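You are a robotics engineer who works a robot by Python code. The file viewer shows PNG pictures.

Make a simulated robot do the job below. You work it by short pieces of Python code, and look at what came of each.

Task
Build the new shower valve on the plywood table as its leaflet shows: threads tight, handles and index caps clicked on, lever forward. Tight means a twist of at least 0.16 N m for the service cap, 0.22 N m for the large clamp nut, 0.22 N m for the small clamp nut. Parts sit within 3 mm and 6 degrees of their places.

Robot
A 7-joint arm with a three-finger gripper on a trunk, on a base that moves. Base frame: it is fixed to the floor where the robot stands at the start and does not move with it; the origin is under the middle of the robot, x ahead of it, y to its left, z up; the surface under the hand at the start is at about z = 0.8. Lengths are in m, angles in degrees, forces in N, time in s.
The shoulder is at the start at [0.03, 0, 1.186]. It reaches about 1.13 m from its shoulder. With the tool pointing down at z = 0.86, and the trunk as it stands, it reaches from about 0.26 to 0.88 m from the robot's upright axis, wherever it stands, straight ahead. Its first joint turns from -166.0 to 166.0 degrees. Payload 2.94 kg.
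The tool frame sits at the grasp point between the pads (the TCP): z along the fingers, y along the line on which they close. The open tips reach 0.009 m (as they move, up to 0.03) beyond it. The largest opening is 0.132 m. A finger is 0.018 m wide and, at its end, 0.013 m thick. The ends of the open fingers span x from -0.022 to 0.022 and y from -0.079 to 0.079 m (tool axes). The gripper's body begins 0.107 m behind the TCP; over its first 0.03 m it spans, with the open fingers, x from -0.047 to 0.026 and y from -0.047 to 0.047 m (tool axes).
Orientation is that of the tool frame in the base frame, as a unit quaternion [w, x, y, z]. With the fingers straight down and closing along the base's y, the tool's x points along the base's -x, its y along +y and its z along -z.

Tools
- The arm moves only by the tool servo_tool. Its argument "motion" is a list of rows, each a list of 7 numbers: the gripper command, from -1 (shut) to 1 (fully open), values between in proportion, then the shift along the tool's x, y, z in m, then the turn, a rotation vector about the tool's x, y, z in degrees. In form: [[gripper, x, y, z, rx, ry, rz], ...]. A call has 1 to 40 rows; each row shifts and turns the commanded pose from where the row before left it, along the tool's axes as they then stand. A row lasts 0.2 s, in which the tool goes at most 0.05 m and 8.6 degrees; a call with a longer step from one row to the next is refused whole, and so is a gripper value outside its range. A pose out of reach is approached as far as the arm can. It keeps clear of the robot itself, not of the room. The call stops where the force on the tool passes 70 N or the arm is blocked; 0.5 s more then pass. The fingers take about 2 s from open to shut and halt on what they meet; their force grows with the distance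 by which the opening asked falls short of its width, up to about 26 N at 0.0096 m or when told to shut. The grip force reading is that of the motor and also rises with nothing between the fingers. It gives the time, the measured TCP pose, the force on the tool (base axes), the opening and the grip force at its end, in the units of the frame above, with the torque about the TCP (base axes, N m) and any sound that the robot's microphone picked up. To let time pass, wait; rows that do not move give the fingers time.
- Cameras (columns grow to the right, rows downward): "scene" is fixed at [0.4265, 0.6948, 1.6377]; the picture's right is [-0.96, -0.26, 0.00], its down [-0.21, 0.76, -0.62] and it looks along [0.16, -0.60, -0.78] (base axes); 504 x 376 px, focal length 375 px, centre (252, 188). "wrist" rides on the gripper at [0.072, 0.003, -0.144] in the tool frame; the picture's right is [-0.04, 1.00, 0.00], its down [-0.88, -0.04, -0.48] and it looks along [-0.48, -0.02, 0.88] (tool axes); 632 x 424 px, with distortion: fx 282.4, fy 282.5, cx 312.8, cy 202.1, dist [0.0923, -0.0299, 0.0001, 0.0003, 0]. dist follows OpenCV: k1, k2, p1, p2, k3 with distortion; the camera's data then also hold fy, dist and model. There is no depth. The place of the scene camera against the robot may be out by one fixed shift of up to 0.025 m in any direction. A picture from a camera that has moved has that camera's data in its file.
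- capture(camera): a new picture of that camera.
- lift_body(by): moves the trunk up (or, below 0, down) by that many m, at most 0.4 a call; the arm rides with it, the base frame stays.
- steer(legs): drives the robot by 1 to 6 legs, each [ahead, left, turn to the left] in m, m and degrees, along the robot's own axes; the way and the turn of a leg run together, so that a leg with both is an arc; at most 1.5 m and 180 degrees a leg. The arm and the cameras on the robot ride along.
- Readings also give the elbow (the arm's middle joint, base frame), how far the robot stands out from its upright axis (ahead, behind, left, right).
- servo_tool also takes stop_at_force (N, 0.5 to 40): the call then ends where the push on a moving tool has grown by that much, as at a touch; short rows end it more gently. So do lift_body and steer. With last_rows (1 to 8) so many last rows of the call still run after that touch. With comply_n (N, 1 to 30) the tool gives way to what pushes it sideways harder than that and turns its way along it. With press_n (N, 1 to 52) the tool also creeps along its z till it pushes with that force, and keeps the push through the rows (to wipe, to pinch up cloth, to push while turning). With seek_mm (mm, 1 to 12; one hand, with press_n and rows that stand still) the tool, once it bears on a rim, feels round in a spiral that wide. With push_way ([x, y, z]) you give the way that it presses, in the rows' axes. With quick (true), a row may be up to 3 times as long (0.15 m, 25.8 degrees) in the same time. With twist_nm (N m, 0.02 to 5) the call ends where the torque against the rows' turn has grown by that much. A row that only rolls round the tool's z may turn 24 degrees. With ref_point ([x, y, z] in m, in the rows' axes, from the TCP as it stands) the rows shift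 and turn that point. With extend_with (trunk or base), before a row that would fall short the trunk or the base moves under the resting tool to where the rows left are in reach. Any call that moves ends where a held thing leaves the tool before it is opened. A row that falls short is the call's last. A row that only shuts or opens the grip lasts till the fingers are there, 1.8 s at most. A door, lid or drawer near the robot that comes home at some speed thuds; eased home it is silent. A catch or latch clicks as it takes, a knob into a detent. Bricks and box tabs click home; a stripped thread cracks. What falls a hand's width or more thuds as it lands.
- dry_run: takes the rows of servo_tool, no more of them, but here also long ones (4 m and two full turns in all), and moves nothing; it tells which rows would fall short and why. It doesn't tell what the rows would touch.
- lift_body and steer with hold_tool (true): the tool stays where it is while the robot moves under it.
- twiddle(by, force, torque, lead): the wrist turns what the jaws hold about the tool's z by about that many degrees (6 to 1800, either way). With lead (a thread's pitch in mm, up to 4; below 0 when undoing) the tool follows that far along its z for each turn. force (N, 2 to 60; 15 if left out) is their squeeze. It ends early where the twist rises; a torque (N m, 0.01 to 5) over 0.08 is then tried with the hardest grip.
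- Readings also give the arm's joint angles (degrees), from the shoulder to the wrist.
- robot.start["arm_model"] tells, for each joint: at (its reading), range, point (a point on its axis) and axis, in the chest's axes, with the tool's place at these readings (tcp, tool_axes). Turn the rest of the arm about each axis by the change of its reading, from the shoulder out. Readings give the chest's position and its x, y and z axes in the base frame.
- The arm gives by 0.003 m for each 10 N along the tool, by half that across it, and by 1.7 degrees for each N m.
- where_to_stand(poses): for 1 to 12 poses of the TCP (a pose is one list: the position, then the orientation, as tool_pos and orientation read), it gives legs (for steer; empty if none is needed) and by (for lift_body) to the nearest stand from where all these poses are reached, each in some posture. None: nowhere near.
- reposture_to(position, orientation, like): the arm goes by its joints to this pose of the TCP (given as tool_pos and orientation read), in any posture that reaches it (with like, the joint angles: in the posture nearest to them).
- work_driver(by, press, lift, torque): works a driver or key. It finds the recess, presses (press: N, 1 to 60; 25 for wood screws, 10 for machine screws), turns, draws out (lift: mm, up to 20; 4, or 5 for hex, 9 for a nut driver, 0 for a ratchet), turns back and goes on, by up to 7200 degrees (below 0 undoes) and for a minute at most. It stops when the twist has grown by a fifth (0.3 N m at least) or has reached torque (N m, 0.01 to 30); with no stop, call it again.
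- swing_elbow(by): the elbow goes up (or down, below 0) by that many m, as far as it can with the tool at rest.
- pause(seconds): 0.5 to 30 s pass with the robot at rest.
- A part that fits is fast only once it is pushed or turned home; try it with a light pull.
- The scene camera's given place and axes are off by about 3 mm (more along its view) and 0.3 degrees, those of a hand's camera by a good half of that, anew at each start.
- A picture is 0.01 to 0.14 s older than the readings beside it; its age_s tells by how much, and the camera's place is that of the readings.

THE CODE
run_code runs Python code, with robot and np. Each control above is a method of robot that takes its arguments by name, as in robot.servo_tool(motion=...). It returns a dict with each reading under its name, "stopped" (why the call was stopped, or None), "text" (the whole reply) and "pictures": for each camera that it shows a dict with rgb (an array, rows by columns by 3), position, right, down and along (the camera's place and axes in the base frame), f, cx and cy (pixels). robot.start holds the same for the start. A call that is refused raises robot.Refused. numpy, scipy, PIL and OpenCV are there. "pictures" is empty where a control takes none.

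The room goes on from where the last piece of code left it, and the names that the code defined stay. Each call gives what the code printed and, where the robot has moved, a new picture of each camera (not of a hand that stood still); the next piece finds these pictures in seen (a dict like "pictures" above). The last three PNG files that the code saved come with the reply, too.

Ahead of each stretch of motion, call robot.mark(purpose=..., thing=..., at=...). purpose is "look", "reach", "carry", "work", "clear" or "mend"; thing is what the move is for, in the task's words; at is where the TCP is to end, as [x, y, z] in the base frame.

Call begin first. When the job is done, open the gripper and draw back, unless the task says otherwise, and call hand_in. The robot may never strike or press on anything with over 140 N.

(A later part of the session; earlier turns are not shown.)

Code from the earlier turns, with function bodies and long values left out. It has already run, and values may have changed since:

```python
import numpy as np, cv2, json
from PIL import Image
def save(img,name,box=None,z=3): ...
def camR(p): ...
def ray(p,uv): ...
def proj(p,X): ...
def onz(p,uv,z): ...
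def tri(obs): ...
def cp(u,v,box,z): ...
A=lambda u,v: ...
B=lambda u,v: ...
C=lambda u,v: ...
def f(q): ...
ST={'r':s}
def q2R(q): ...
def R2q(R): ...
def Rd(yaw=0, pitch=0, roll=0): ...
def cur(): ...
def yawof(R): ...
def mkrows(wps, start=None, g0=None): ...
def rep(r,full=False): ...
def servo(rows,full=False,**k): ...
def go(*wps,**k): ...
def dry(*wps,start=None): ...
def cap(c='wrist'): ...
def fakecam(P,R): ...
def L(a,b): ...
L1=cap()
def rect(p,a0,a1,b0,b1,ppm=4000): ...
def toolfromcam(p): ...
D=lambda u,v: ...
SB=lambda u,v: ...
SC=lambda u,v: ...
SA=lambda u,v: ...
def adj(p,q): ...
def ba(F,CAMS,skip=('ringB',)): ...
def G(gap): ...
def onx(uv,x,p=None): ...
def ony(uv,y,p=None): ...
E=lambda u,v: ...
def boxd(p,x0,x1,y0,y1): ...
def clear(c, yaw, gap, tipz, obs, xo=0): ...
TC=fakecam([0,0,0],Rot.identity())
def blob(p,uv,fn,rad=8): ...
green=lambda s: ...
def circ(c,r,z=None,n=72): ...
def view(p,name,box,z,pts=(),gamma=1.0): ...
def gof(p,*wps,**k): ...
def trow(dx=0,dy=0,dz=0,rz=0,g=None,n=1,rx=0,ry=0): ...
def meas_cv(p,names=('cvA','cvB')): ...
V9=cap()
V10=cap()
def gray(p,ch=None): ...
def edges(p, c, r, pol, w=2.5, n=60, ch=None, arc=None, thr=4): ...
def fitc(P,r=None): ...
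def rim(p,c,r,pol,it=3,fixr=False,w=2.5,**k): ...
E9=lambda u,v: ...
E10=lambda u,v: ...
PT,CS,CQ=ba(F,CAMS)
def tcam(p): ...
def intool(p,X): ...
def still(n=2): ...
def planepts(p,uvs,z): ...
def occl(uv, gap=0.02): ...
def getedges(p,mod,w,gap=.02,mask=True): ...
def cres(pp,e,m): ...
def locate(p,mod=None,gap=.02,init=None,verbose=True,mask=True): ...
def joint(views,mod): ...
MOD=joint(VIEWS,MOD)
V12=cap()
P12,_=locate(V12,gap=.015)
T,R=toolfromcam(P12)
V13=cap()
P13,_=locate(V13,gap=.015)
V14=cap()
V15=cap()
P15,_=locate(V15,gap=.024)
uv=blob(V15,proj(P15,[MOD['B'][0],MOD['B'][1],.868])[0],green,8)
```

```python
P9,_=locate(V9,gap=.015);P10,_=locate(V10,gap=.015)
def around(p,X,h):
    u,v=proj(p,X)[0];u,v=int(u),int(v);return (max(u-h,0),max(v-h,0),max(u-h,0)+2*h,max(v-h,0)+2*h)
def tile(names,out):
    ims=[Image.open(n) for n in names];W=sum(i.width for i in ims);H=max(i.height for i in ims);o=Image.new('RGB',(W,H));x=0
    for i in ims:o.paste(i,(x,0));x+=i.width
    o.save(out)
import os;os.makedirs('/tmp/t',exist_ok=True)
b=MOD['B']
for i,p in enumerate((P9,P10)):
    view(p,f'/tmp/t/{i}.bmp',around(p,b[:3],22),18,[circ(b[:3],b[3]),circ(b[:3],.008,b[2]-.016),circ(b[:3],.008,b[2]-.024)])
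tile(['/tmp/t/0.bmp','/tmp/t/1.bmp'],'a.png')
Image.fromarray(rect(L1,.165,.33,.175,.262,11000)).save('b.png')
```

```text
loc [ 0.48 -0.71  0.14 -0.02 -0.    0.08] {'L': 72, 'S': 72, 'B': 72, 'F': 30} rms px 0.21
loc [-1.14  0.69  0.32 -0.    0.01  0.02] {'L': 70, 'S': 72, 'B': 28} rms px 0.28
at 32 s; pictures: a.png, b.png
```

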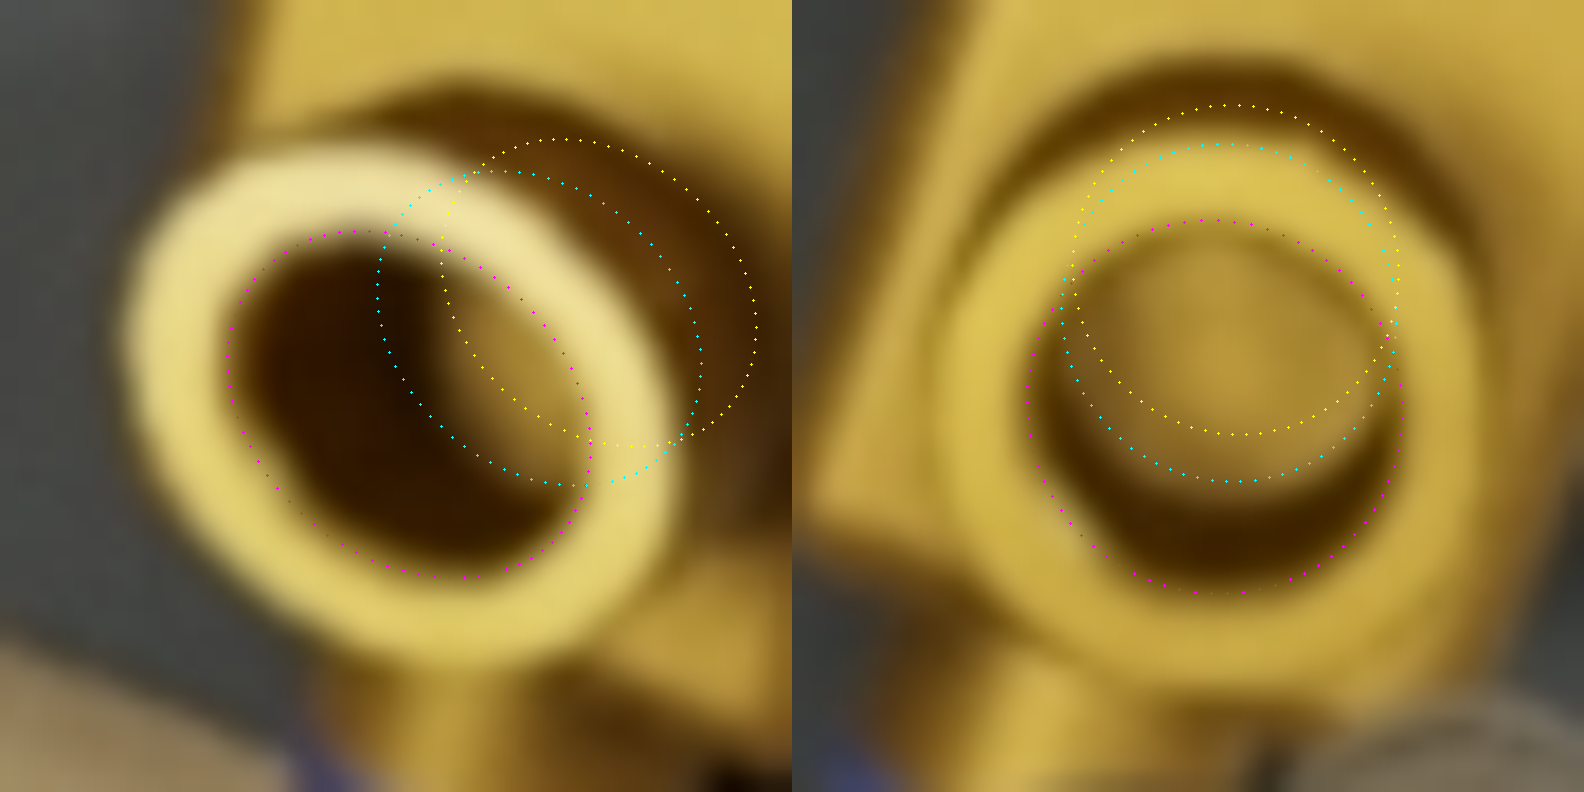

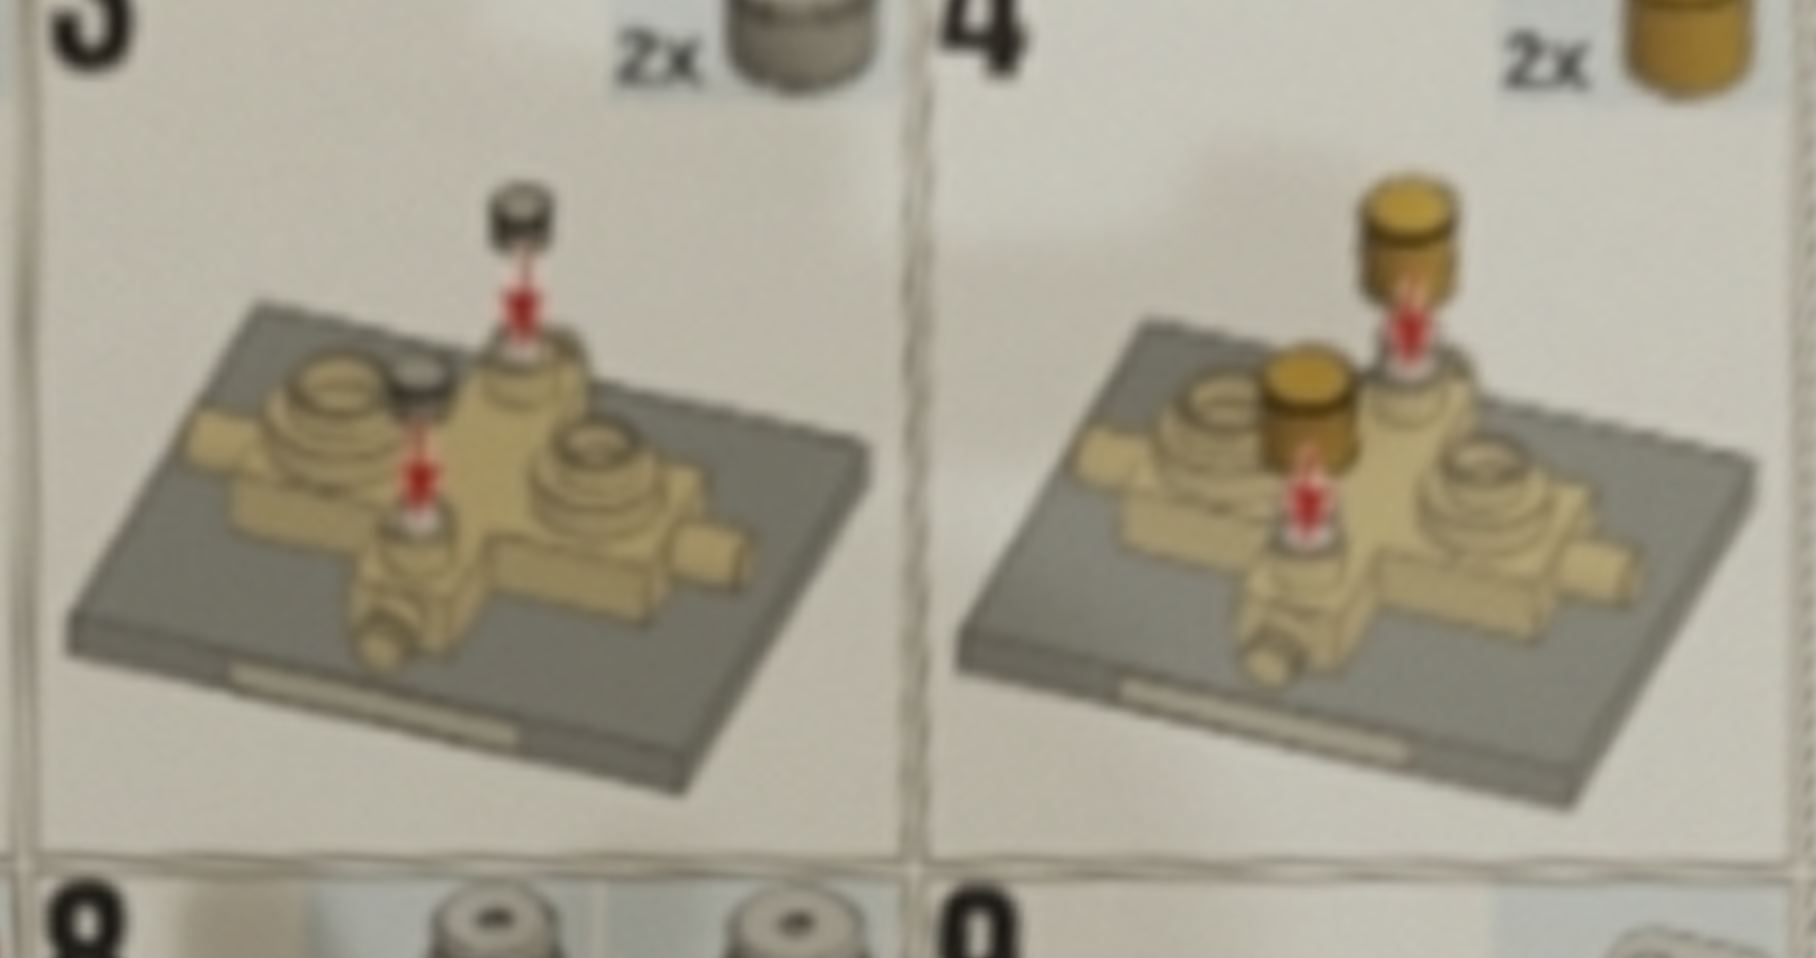

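```python
robot.mark(purpose='reach',thing='check valve',at=[0.7586,0.4065,0.862])
r=gof(P15,([.64,-.12,.955],Rd(-17),G(.027),.03),([.745,.36,.955],Rd(-52),None,.048),([.7586,.4065,.93],Rd(-58),None,.025),([.7586,.4065,.885],None,None,.018),*still(3))
V16=cap();meas_cv(V16,('cvA',))
view(V16,'a.png',(230,60,400,230),5)
```

```text
t 37.7 p [0.7603 0.4053 0.8878] yaw -57.9 z [ 0.0099  0.0014 -0.9999] F [-0.2, 0.1, -0.1] T [-0.01, -0.01, 0.01] gap 0.0271 0.1 J [-29.0, 66.8, 5.9, 42.4, -0.2, 63.8, 87.0] stop: None
    {'mean force': [0.11, -0.23, 0.06], "joints allow a turn about the tool's z of": [80.0, -260.0]}
T [0.7611 0.4041 0.8884]
cvA [314.7838 158.1475] [0.7604 0.4078 0.8395] [ 3.7291  1.0059 48.9053]
at 38 s; pictures: scene, wrist, a.png
```

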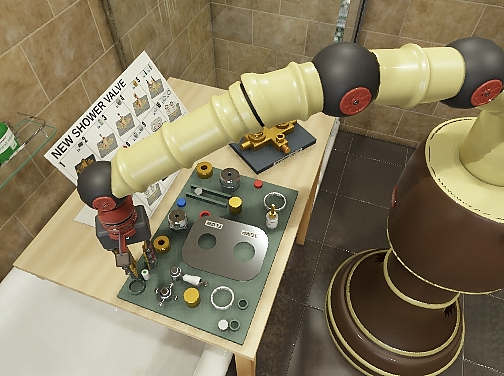

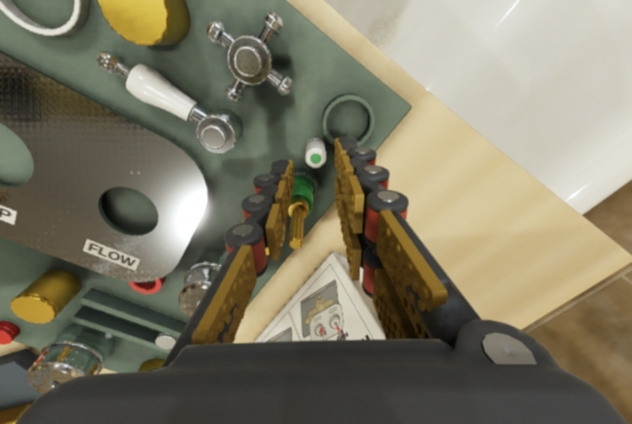

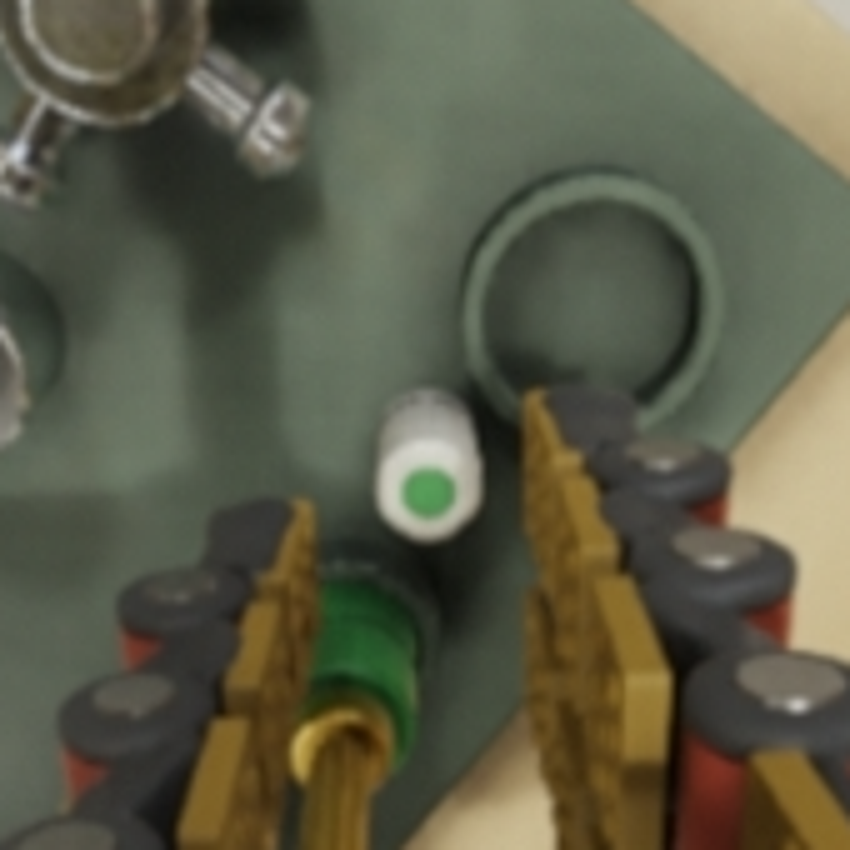

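```python
r=servo(trow(3.5,0.6,14,n=2)+trow(0,0,13,n=2)+trow(n=1),stop_at_force=4)
V17=cap();meas_cv(V17,('cvA',))
T,R=toolfromcam(V17);uv=blob(V17,[314,178],green,7);d=intool(V17,onz(V17,uv,.8395));print(d)
if not r['stopped'] and abs(d[0])<2.2:
    r=servo(trow(g=G(.006))+trow(g=G(.006)))
    V18=cap();meas_cv(V18,('cvA',))
    view(V18,'a.png',(270,120,360,210),8,gamma=.7)
```

```text
t 39.2 p [0.7589 0.4088 0.8615] yaw -57.9 z [ 0.0117  0.0004 -0.9999] F [0.2, 0.1, -0.5] T [0.05, 0.01, 0.01] gap 0.0271 0.1 J [-29.3, 68.9, 6.2, 41.2, -0.2, 62.6, 87.3] stop: None
    {"joints allow a turn about the tool's z of": [80.0, -260.0]}
T [0.7587 0.409  0.8619]
cvA [313.6859 179.0911] [0.7592 0.4082 0.8395] [-0.8629 -0.122  22.3957]
[-0.57  0.32 22.4 ]
t 40.8 p [0.7592 0.4085 0.8614] yaw -57.9 z [ 0.0072  0.0006 -1.    ] F [0.4, -1.1, 1.2] T [-0.01, -0.02, 0.01] gap 0.0144 21.6 J [-29.2, 69.3, 6.0, 40.8, -0.1, 63.1, 87.2] stop: None
    {'mean force': [0.01, 0.06, 0.16], "joints allow a turn about the tool's z of": [80.0, -260.0]}
T [0.7581 0.4092 0.8634]
cvA [314.0508 179.1053] [0.7592 0.4079 0.8395] [-1.5559  0.1    23.9245]
at 41 s; pictures: scene, wrist, a.png
```

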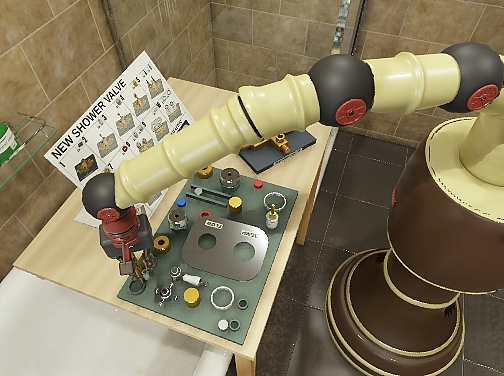

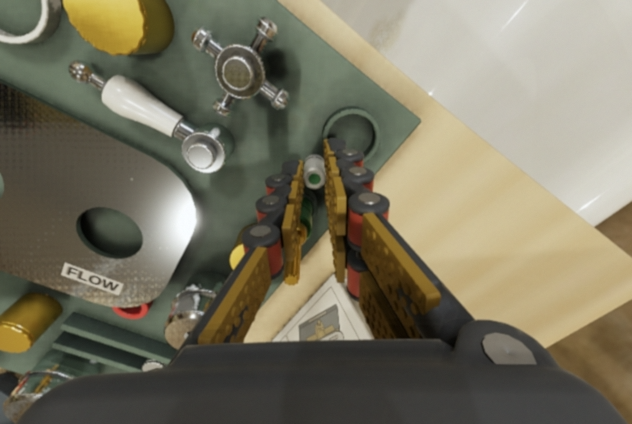

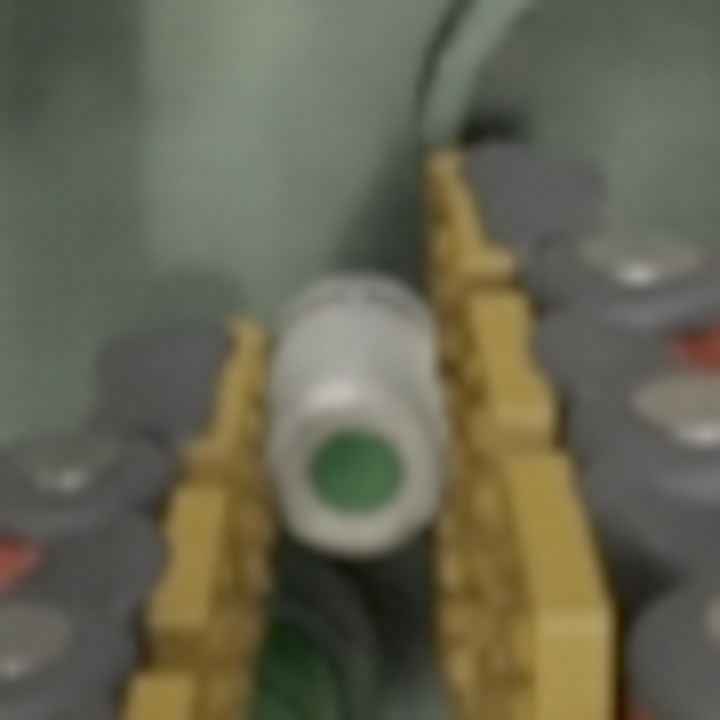

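```python
def tipz(gap):
    y=gap*500+14-31;Lk=68.;return (30.2-(Lk-np.sqrt(Lk*Lk-y*y)))/1000
HELD=[None]
def handmask(gap):
    m=np.zeros((424,632),np.uint8);g=gap/2;t=tipz(gap)
    def hull(P):
        uv=proj(TC,P);cv2.fillConvexPoly(m,cv2.convexHull(uv.round().astype(np.int32)),1)
    for sg,xw in((1,.0235),(-1,.0105)):
        hull([[x,sg*y,z] for x in(-xw,xw) for y,z in((g,t+.002),(g+.014,t+.002),(g+.022,t-.022),(g+.022,t-.088),(g,t-.088))])
        hull([[x,sg*y,z] for x in(-xw,xw) for y,z in((g+.022,t-.08),(g+.003,t-.08),(.02,-.11),(.047,-.11))])
    if HELD[0]: 
        r_,z0,z1=HELD[0];hull(np.r_[circ([0,0,z0],r_+.001,n=24),circ([0,0,z1],r_+.001,n=24)])
    m[335:]=1
    return cv2.dilate(m,np.ones((5,5),np.uint8))
def getedges(p,mod,w,gap=.02,mask=True):
    out={};M=handmask(gap)
    for n,m in mod.items():
        e=edges(p,m[:3],m[3],m[4],w=w,n=72,thr=12,arc=m[5] if len(m)>5 else None)
        if len(e) and mask: e=e[M[e[:,1].round().astype(int),e[:,0].round().astype(int)]==0]
        if len(e)>=15: out[n]=e
    return out
HELD[0]=(.0075,.022,.049)
f_=np.array(MOD['F'][:3])
robot.mark(purpose='carry',thing='check valve',at=[0.551,-0.091,0.895])
p,R=toolfromcam(V17)
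r=gof(V17,(p+[0,0,.04],None,None,.02),(p+[-.004,0,.095],None,None,.03),([.73,.35,.965],Rd(-52),None,.04),([.57,-.05,.955],Rd(-8),None,.048),([f_[0],f_[1],.94],Rd(-5),None,.025),([f_[0],f_[1],.8627+.049+.009],None,None,.012),*still(3))
V19=cap();mod={k:MOD[k] for k in'LSF'};P19,_=locate(V19,mod,gap=.015);print(intool(P19,f_),blob(V19,[314,179],green,7))
T,R=toolfromcam(P19)
view(P19,'a.png',(170,90,400,250),6,[circ(m[:3],m[3]) for m in mod.values()]+[T+R.apply(circ([-.0005,0.0002,.049],.0073))],gamma=.8)
```

```text
t 46.2 p [ 0.5484 -0.09    0.92  ] yaw -5.3 z [ 0.  0. -1.] F [0.5, 0.5, 0.2] T [-0.03, 0.0, -0.01] gap 0.0144 21.8 J [10.1, 19.3, 27.9, 100.7, 0.1, 32.0, -4.9] stop: None
    {'mean force': [0.08, -0.22, -0.08], "joints allow a turn about the tool's z of": [170.0, -160.0]}
loc [ 1.55  0.01  0.36 -0.08 -0.06  0.04] {'L': 29, 'S': 72} rms px 0.48
[-1.94 -0.76 58.56] [315.126  176.7652]
at 46 s; pictures: scene, wrist, a.png
```

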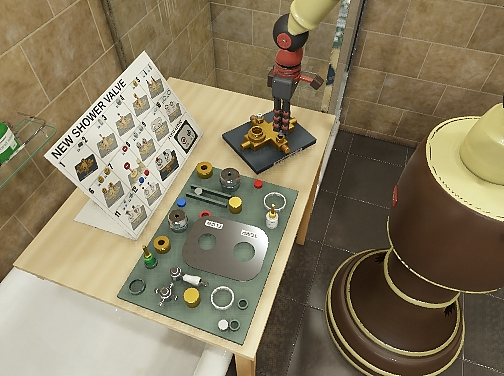

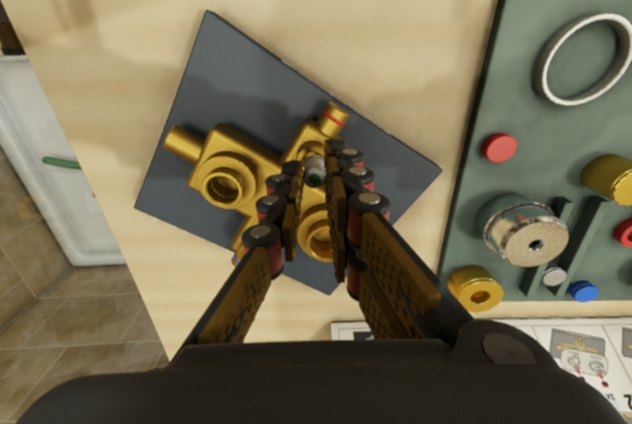

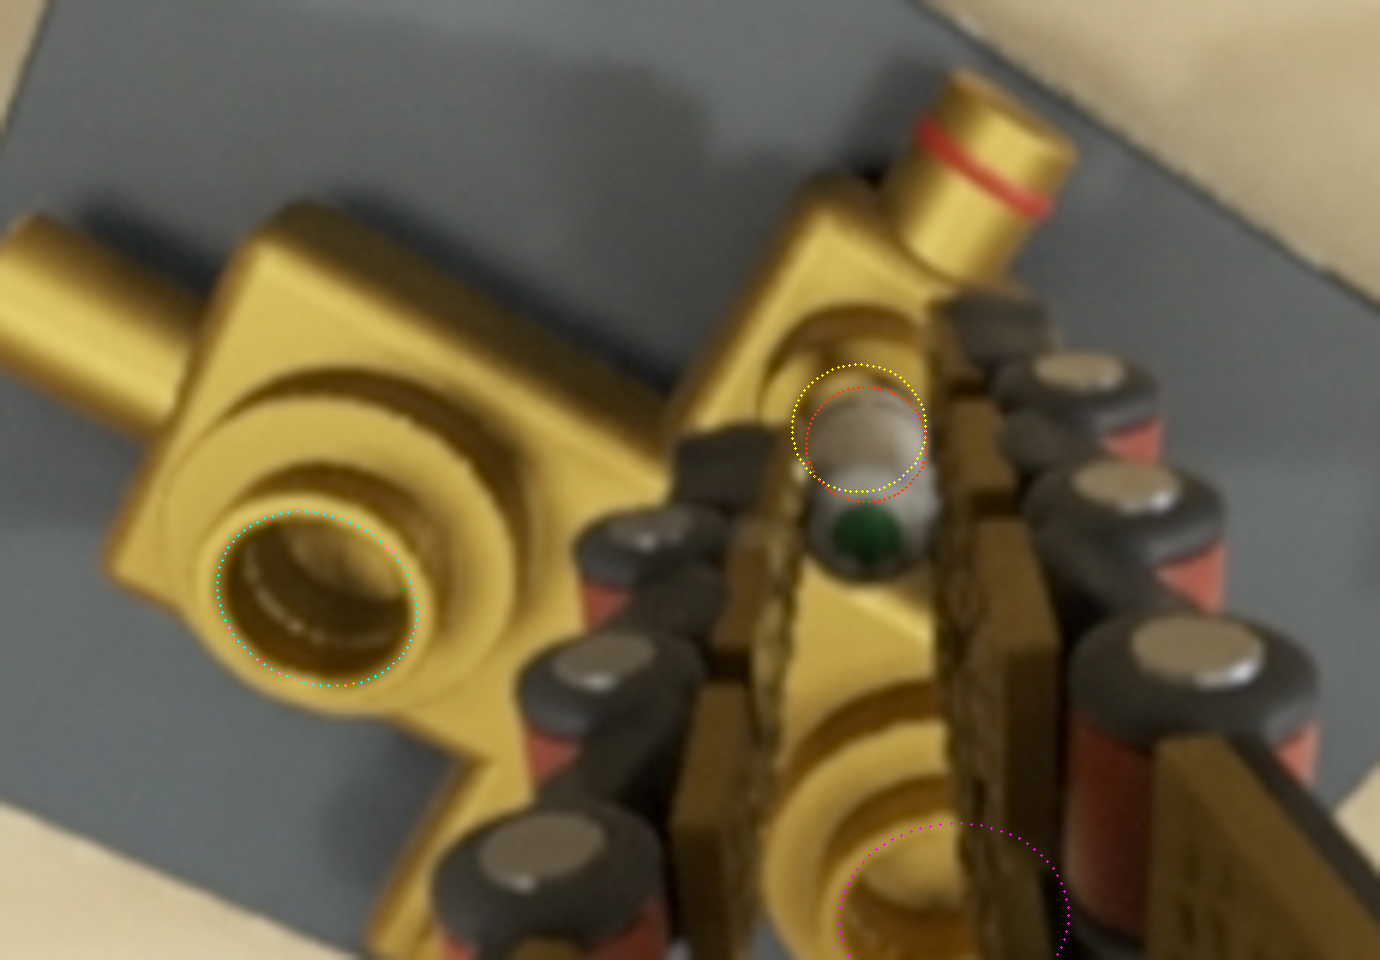

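```python
r=servo(trow(-1.3,-0.9,7.5,n=2)+trow(n=2),stop_at_force=3)
V20=cap();P20,_=locate(V20,mod,gap=.015);print(intool(P20,f_))
T,R=toolfromcam(P20)
view(P20,'a.png',(280,120,350,200),12,[circ(f_,MOD['F'][3]),T+R.apply(circ([-.0005,0.0002,.049],.0073))],gamma=.7)
```

```text
t 47.2 p [ 0.5493 -0.0914  0.9123] yaw -5.3 z [ 0.  0. -1.] F [0.0, -0.4, 0.3] T [0.01, 0.01, 0.04] gap 0.0144 21.3 J [10.2, 20.0, 28.2, 100.2, 0.2, 31.3, -5.1] stop: None
    {'mean force': [0.16, 0.03, -0.23], "joints allow a turn about the tool's z of": [170.0, -160.0]}
loc [ 0.97 -0.16  0.57 -0.08 -0.08 -0.03] {'L': 28, 'S': 72} rms px 0.49
[-0.35  1.1  50.35]
at 47 s; pictures: scene, wrist, a.png
```

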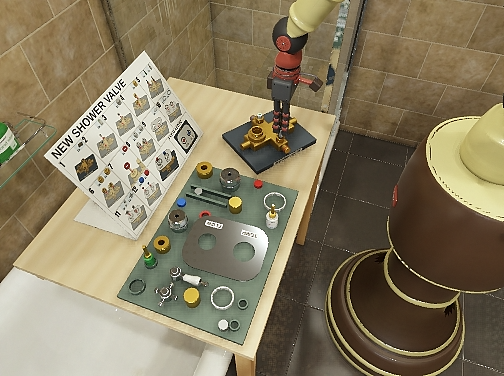

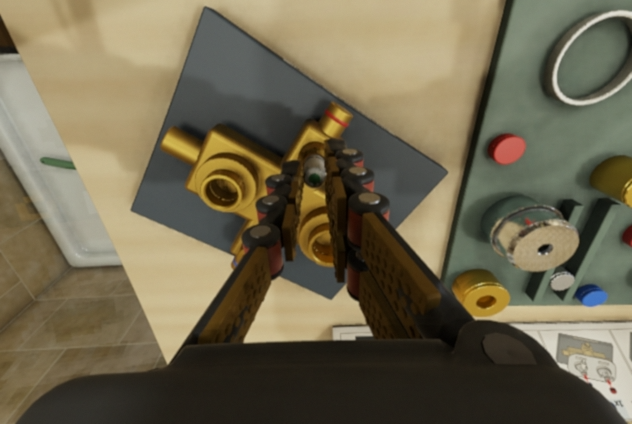

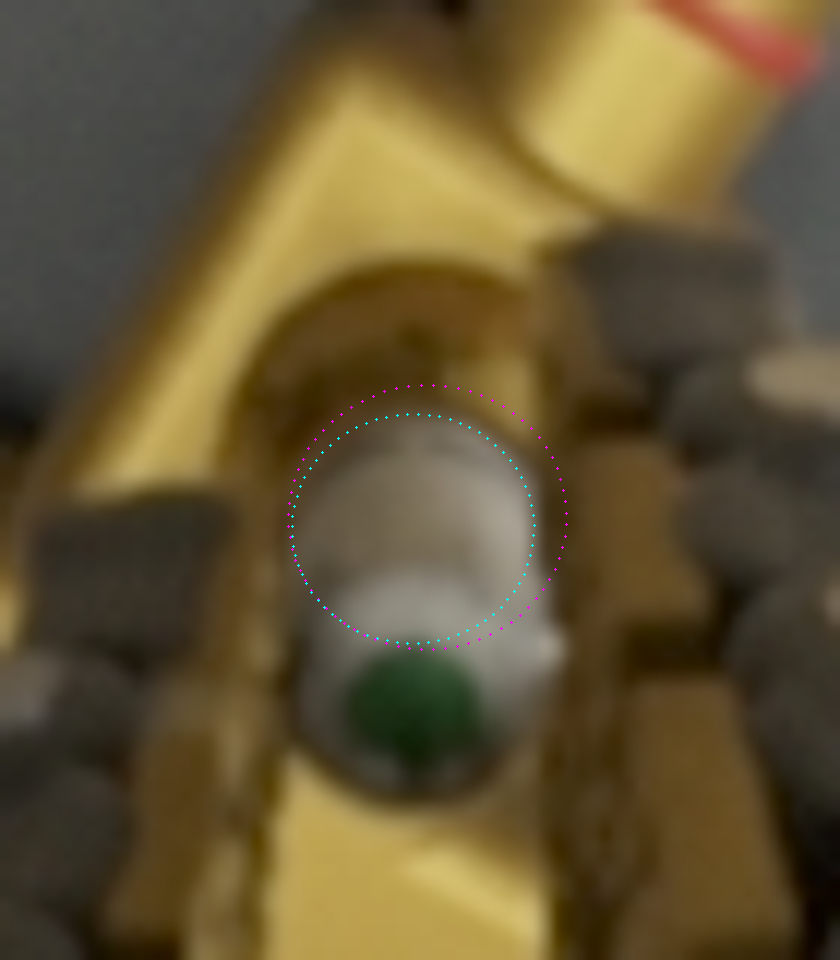

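```python
r=servo(trow(0,0.4,2)+trow(0,0,20,n=8),stop_at_force=6)
V21=cap();P21,_=locate(V21,mod,gap=.015);print(intool(P21,f_),toolfromcam(V21)[0],blob(V21,[314,179],green,7))
view(P21,'a.png',(280,120,350,200),10,[circ(f_,MOD['F'][3])],gamma=.7)
```

```text
t 49.5 p [ 0.5514 -0.0919  0.8954] yaw -5.3 z [ 0.  0. -1.] F [-0.2, 0.5, 1.7] T [0.0, -0.05, 0.03] gap 0.0144 21.4 J [10.2, 21.6, 28.9, 99.5, 0.2, 29.7, -5.0] stop: stopped in row 9: the force on the tool changed by as much as was asked; the commanded pose now lies on the row's line, as far along as the tool got
    {"joints allow a turn about the tool's z of": [170.0, -160.0], 'stopped in row 9': "the force on the tool changed by as much as was asked; the commanded pose now lies on the row's line, as far along as the tool got"}
loc [ 1.18  0.83 -0.25  0.05 -0.05 -0.24] {'L': 26, 'S': 60} rms px 0.37
[ 0.53  0.04 33.8 ] [ 0.55   -0.0917  0.8967] [315.1214 176.9799]
at 50 s; pictures: scene, wrist, a.png
```

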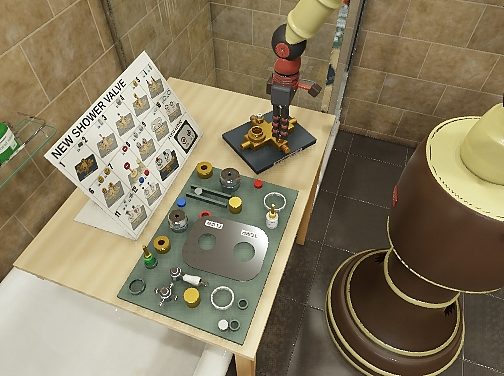

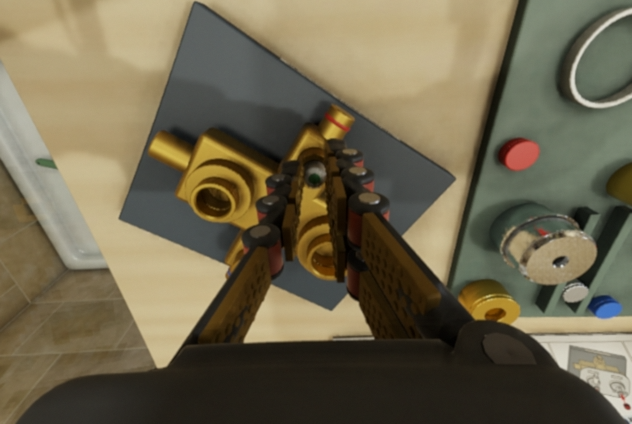

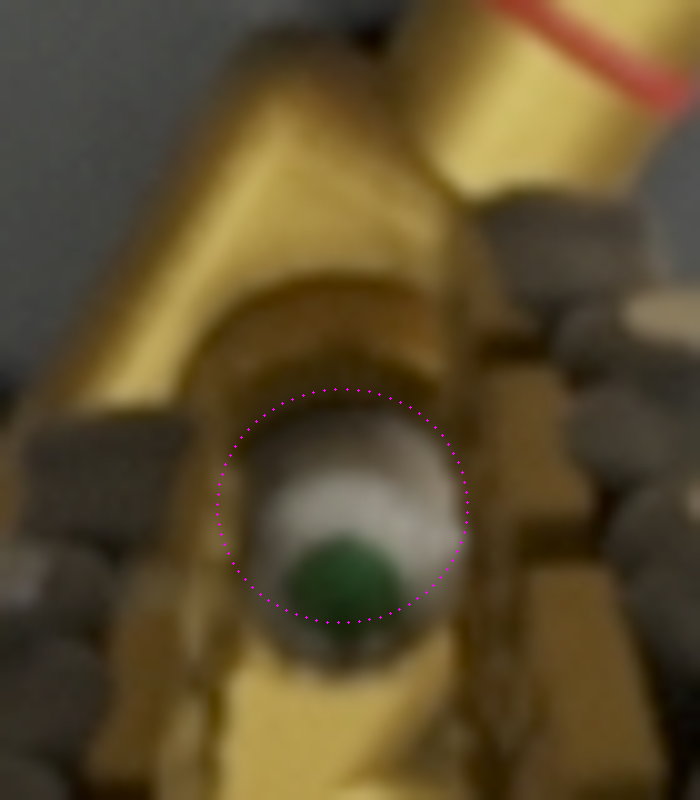

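```python
X=PT['strA']
for i,p in enumerate((CS['V1'],CS['V2'],CS['V3'])):
    view(p,f'/tmp/t/{i}.bmp',around(p,X,30),10,[circ(X,.0095)])
tile(['/tmp/t/0.bmp','/tmp/t/1.bmp','/tmp/t/2.bmp'],'a.png')
for i,p in enumerate((P20,V18,V16)):
    view(p,f'/tmp/t/{i}.bmp',around(p,X,30),10,[circ(X,.0095)])
tile(['/tmp/t/0.bmp','/tmp/t/1.bmp','/tmp/t/2.bmp'],'b.png')
for i,p in enumerate((CS['V1'],CS['V2'])):
    view(p,f'/tmp/t/{i}.bmp',around(p,X+[-.035,0,0],65),7)
    print(around(p,X+[-.035,0,0],65))
tile(['/tmp/t/0.bmp','/tmp/t/1.bmp'],'c.png')
```

```text
(249, 78, 379, 208)
(48, 72, 178, 202)
at 50 s; pictures: a.png, b.png, c.png
```

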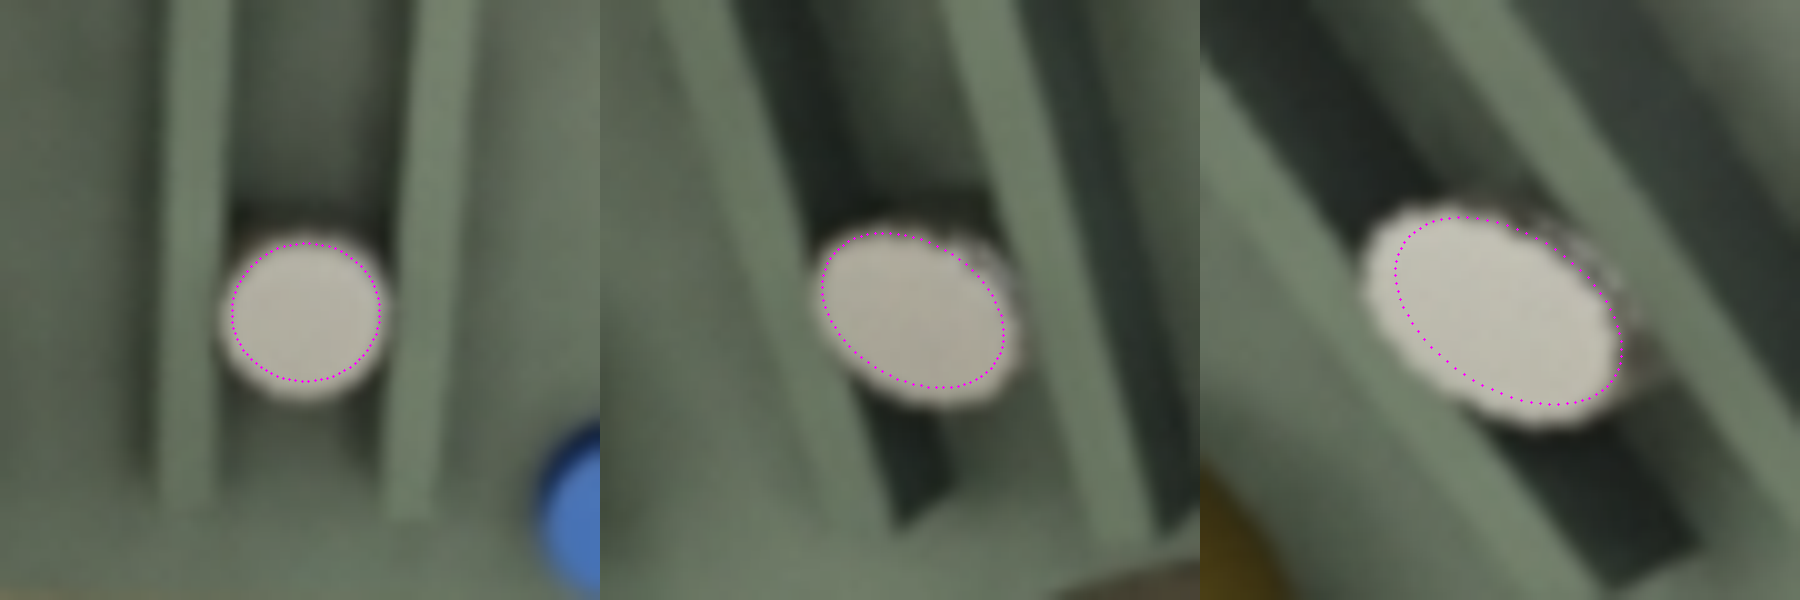

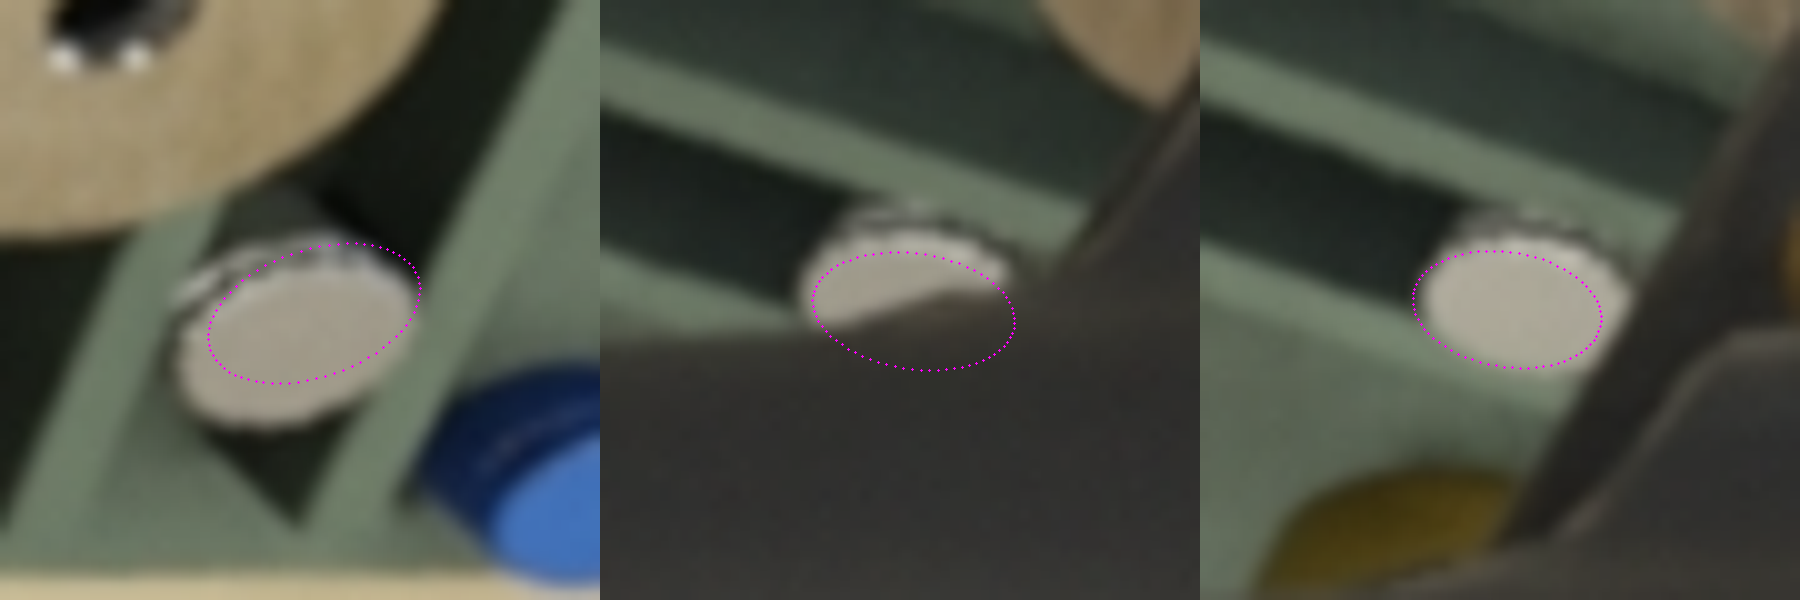

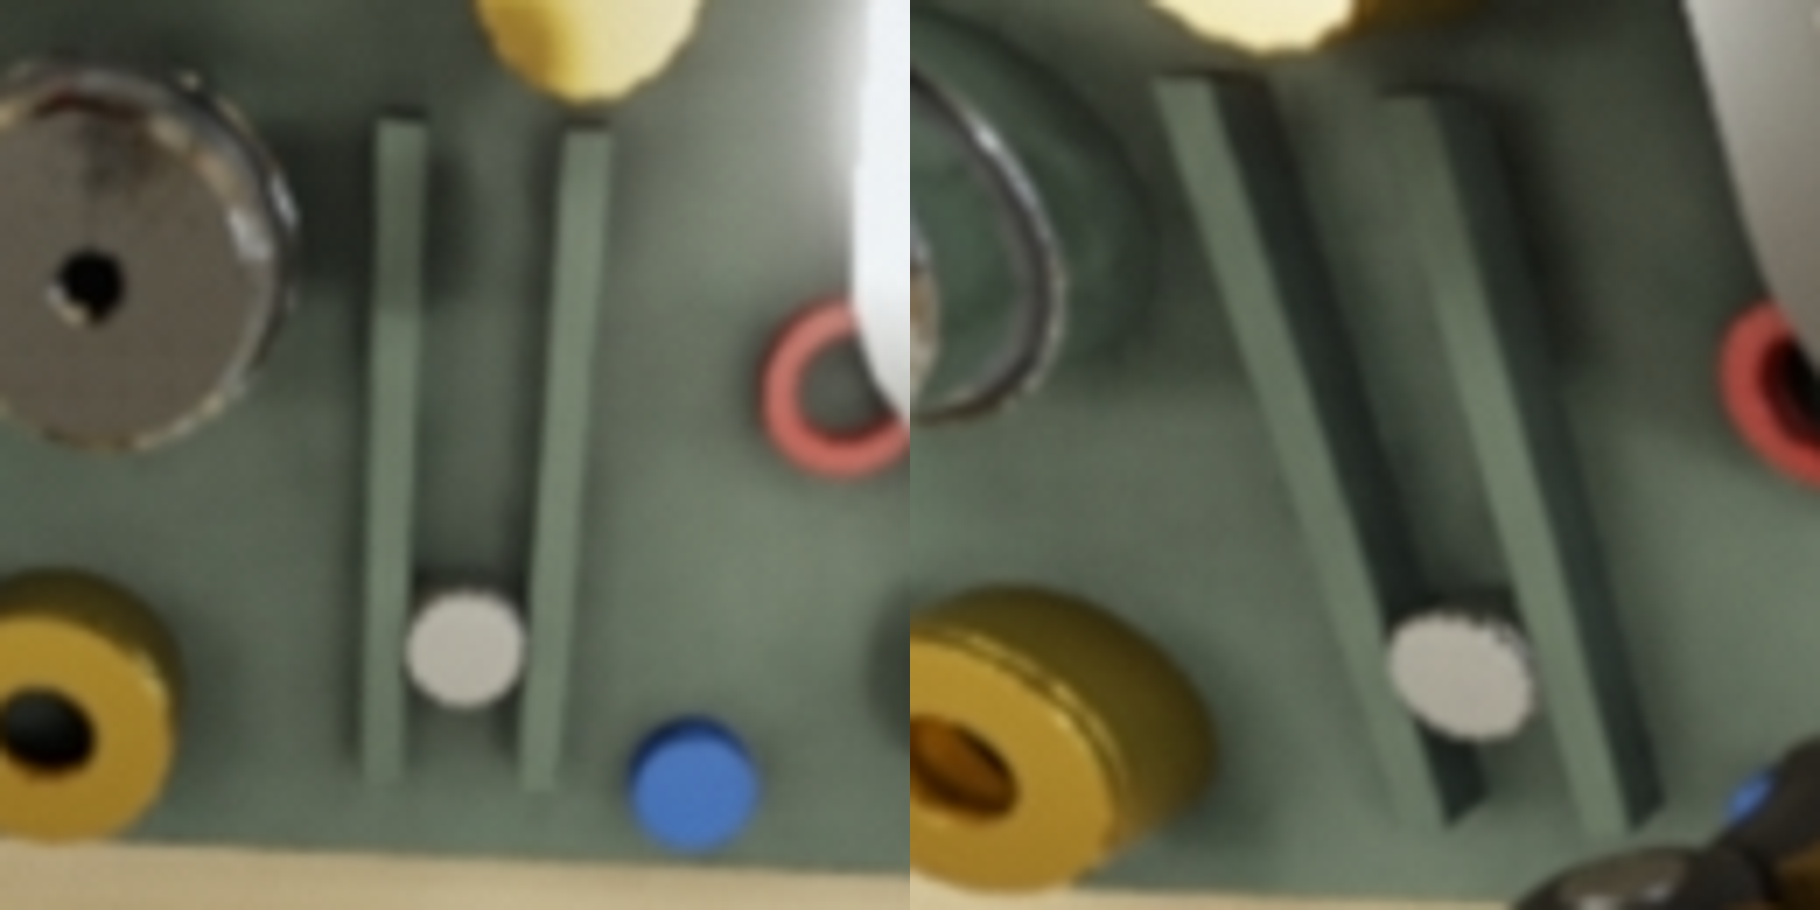

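```python
c1=lambda u,v:cp(u,v,(249,78),7);c2=lambda u,v:cp(u-910,v,(48,72),7)
for n,a,b in[('r1 near out',c1(377,121),c2(1155,80)),('r1 near in',c1(428,122),c2(1208,80)),('r2 near in',c1(562,131),c2(1382,97)),('r2 near out',c1(612,132),c2(1436,99)),('r1 far in',c1(401,782),c2(1446,828)),('r2 far out',c1(553,790),c2(1627,833)),('r2 far in',c1(520,789),c2(1588,833)),('str',c1(465,651),c2(1455,679))]:
    print(n,*tri([(CS['V1'],a),(CS['V2'],b)]))
print(onz(CS['V2'],c2(1487,793),.813),onz(CS['V2'],c2(1665,800),.813))
print(rim(CS['V1'],PT['strA'],.0105,-1))
for z in(.811,.813,.815): print(z,onz(CS['V2'],c2(1487,793),z),onz(CS['V2'],c2(1665,800),z))
```

```text
r1 near out [0.6358 0.1314 0.8238] [0.2, 0.24]
r1 near in [0.6359 0.1397 0.8252] [0.08, 0.1]
r2 near in [0.6387 0.1613 0.8229] [0.19, 0.22]
r2 near out [0.639  0.1693 0.8238] [0.16, 0.19]
r1 far in [0.7541 0.129  0.825 ] [0.22, 0.23]
r2 far out [0.7569 0.1582 0.8245] [0.06, 0.08]
r2 far in [0.7564 0.1518 0.8247] [0.03, 0.02]
str [0.726  0.1423 0.8281] [0.05, 0.05]
[0.7533 0.1295 0.813 ] [0.7558 0.1594 0.813 ]
(array([0.7262, 0.1424, 0.8271]), np.float64(0.010790398978853737), np.float64(0.37), 60)
0.811 [0.7541 0.1281 0.811 ] [0.7567 0.1582 0.811 ]
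0.813 [0.7533 0.1295 0.813 ] [0.7558 0.1594 0.813 ]
0.815 [0.7524 0.1309 0.815 ] [0.7549 0.1607 0.815 ]
at 50 s; pictures: none, as the robot has not moved
```

```python
HELD[0]=None
robot.mark(purpose='clear',thing='check valve',at=[0.551,-0.091,0.935])
r=servo(trow(0,0,-0.5)+trow(g=G(.026)))
p,R=toolfromcam(P21);p=p+[0,0,.0005]
ua=np.array([np.cos(np.radians(-4.8)),np.sin(np.radians(-4.8)),0]);sA=np.array([.7262,.1424,.828])
c=sA+ua*.010
robot.mark(purpose='reach',thing='strainer',at=[c[0],c[1],0.846])
r=servo(mkrows([(p+[0,0,.04],None,None,.02),([.60,-.03,.945],Rd(-32),G(.035),.03),([c[0]-.01,c[1]-.015,.925],Rd(-90),G(.047),.04),([c[0],c[1],.872],Rd(-94.8),None,.02),*still(3)],start=(p,R)))
V22=cap()
c_,rr_,e,n=rim(V22,sA,.0107,-1,w=5);print(c_,rr_,e,n,intool(V22,c_))
T,R=toolfromcam(V22)
tips=[T+R.apply([[x,sg*y,tipz(.047)] for x in np.linspace(-xw,xw,12) for y in(.0235,.0365)]) for sg,xw in((1,.022),(-1,.009))]
low=[t-[0,0,t[0,2]-.8245] for t in tips]
view(V22,'a.png',(200,70,430,230),6,[circ(c_,rr_)]+tips+low)
```

```text
t 50.4 p [ 0.5492 -0.0921  0.8948] yaw -5.3 z [ 0.  0. -1.] F [0.1, -0.2, 0.6] T [0.01, 0.01, -0.04] gap 0.0255 0.1 J [10.2, 21.5, 29.0, 99.7, 0.2, 29.6, -5.1] stop: None
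    {"joints allow a turn about the tool's z of": [170.0, -160.0]}
t 55.8 p [0.7333 0.1429 0.8711] yaw -94.6 z [-0.0027  0.0029 -1.    ] F [0.0, 0.7, 0.0] T [0.02, -0.01, 0.04] gap 0.047 0.1 J [-11.3, 46.3, 18.6, 68.3, 0.4, 46.5, 105.6] stop: None
    {'mean force': [0.17, -0.06, -0.05], "joints allow a turn about the tool's z of": [60.0, -270.0]}
[0.7281 0.1429 0.828 ] 0.01060618294968985 0.2 60 [ 0.31 -5.3  44.53]
at 56 s; pictures: scene, wrist, a.png
```

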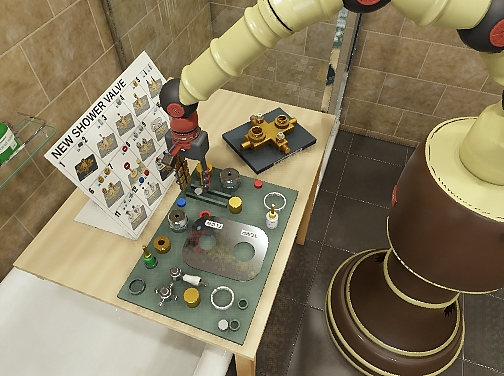

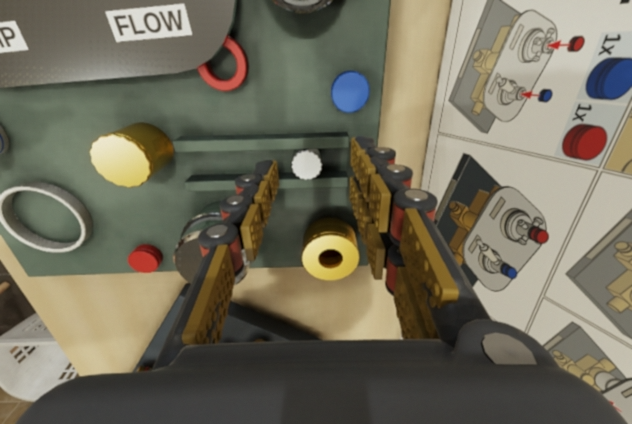

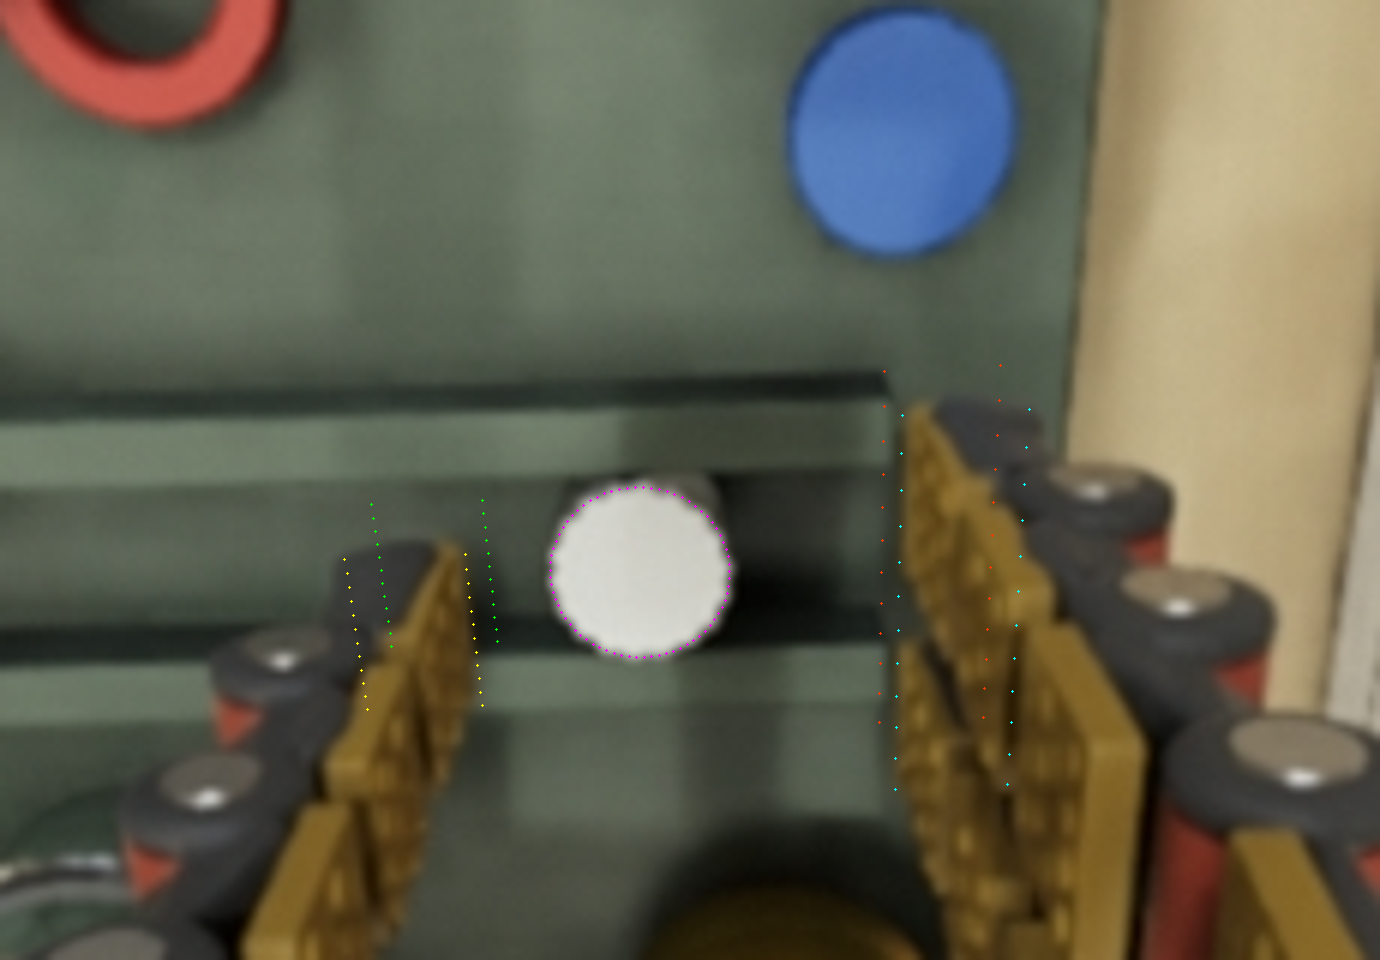

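```python
r=servo(trow(-0.2,5.0,10,n=2)+trow(0,0,14.5,n=3)+trow(n=1),stop_at_force=4)
V23=cap();c_,rr_,e,n=rim(V23,c_,.0106,-1,w=5,fixr=True);print(c_,e,n,intool(V23,c_))
if not r['stopped']:
    rows=trow(0,3.5,0)+[trow(0,3,0,g=G(x))[0] for x in(.041,.035,.029)]+trow(g=G(.024))+trow(g=G(.013))+trow(g=G(.013))
    r=servo(rows)
    V24=cap();c_,rr_,e,n=rim(V24,toolfromcam(V24)[0]*[1,1,0]+[0,0,.828],.0106,-1,w=3,fixr=True);print(c_,e,n,intool(V24,c_))
    view(V24,'a.png',(260,120,380,220),8,[circ(c_,rr_)],gamma=.8)
```

```text
t 57.5 p [0.7383 0.1417 0.847 ] yaw -94.6 z [-0.0027  0.0029 -1.    ] F [0.8, -1.1, -0.8] T [0.0, 0.05, -0.03] gap 0.047 0.1 J [-11.1, 48.7, 18.9, 66.8, 0.4, 45.3, 105.4] stop: None
    {"joints allow a turn about the tool's z of": [60.0, -270.0]}
[0.7281 0.1423 0.828 ] 0.2 60 [ 1.39 -9.2  20.49]
t 60.2 p [0.7522 0.141  0.8474] yaw -94.6 z [ 0.0015  0.0014 -1.    ] F [-0.9, 0.8, -0.5] T [0.05, -0.03, -0.01] gap 0.0207 17.5 J [-10.9, 50.7, 17.8, 64.3, 0.2, 46.8, 105.4] stop: None
    {'mean force': [0.0, -0.13, 0.2], "joints allow a turn about the tool's z of": [60.0, -270.0]}
[0.7516 0.1415 0.828 ] 0.2 60 [ 1.58  0.31 18.96]
at 60 s; pictures: scene, wrist, a.png
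```

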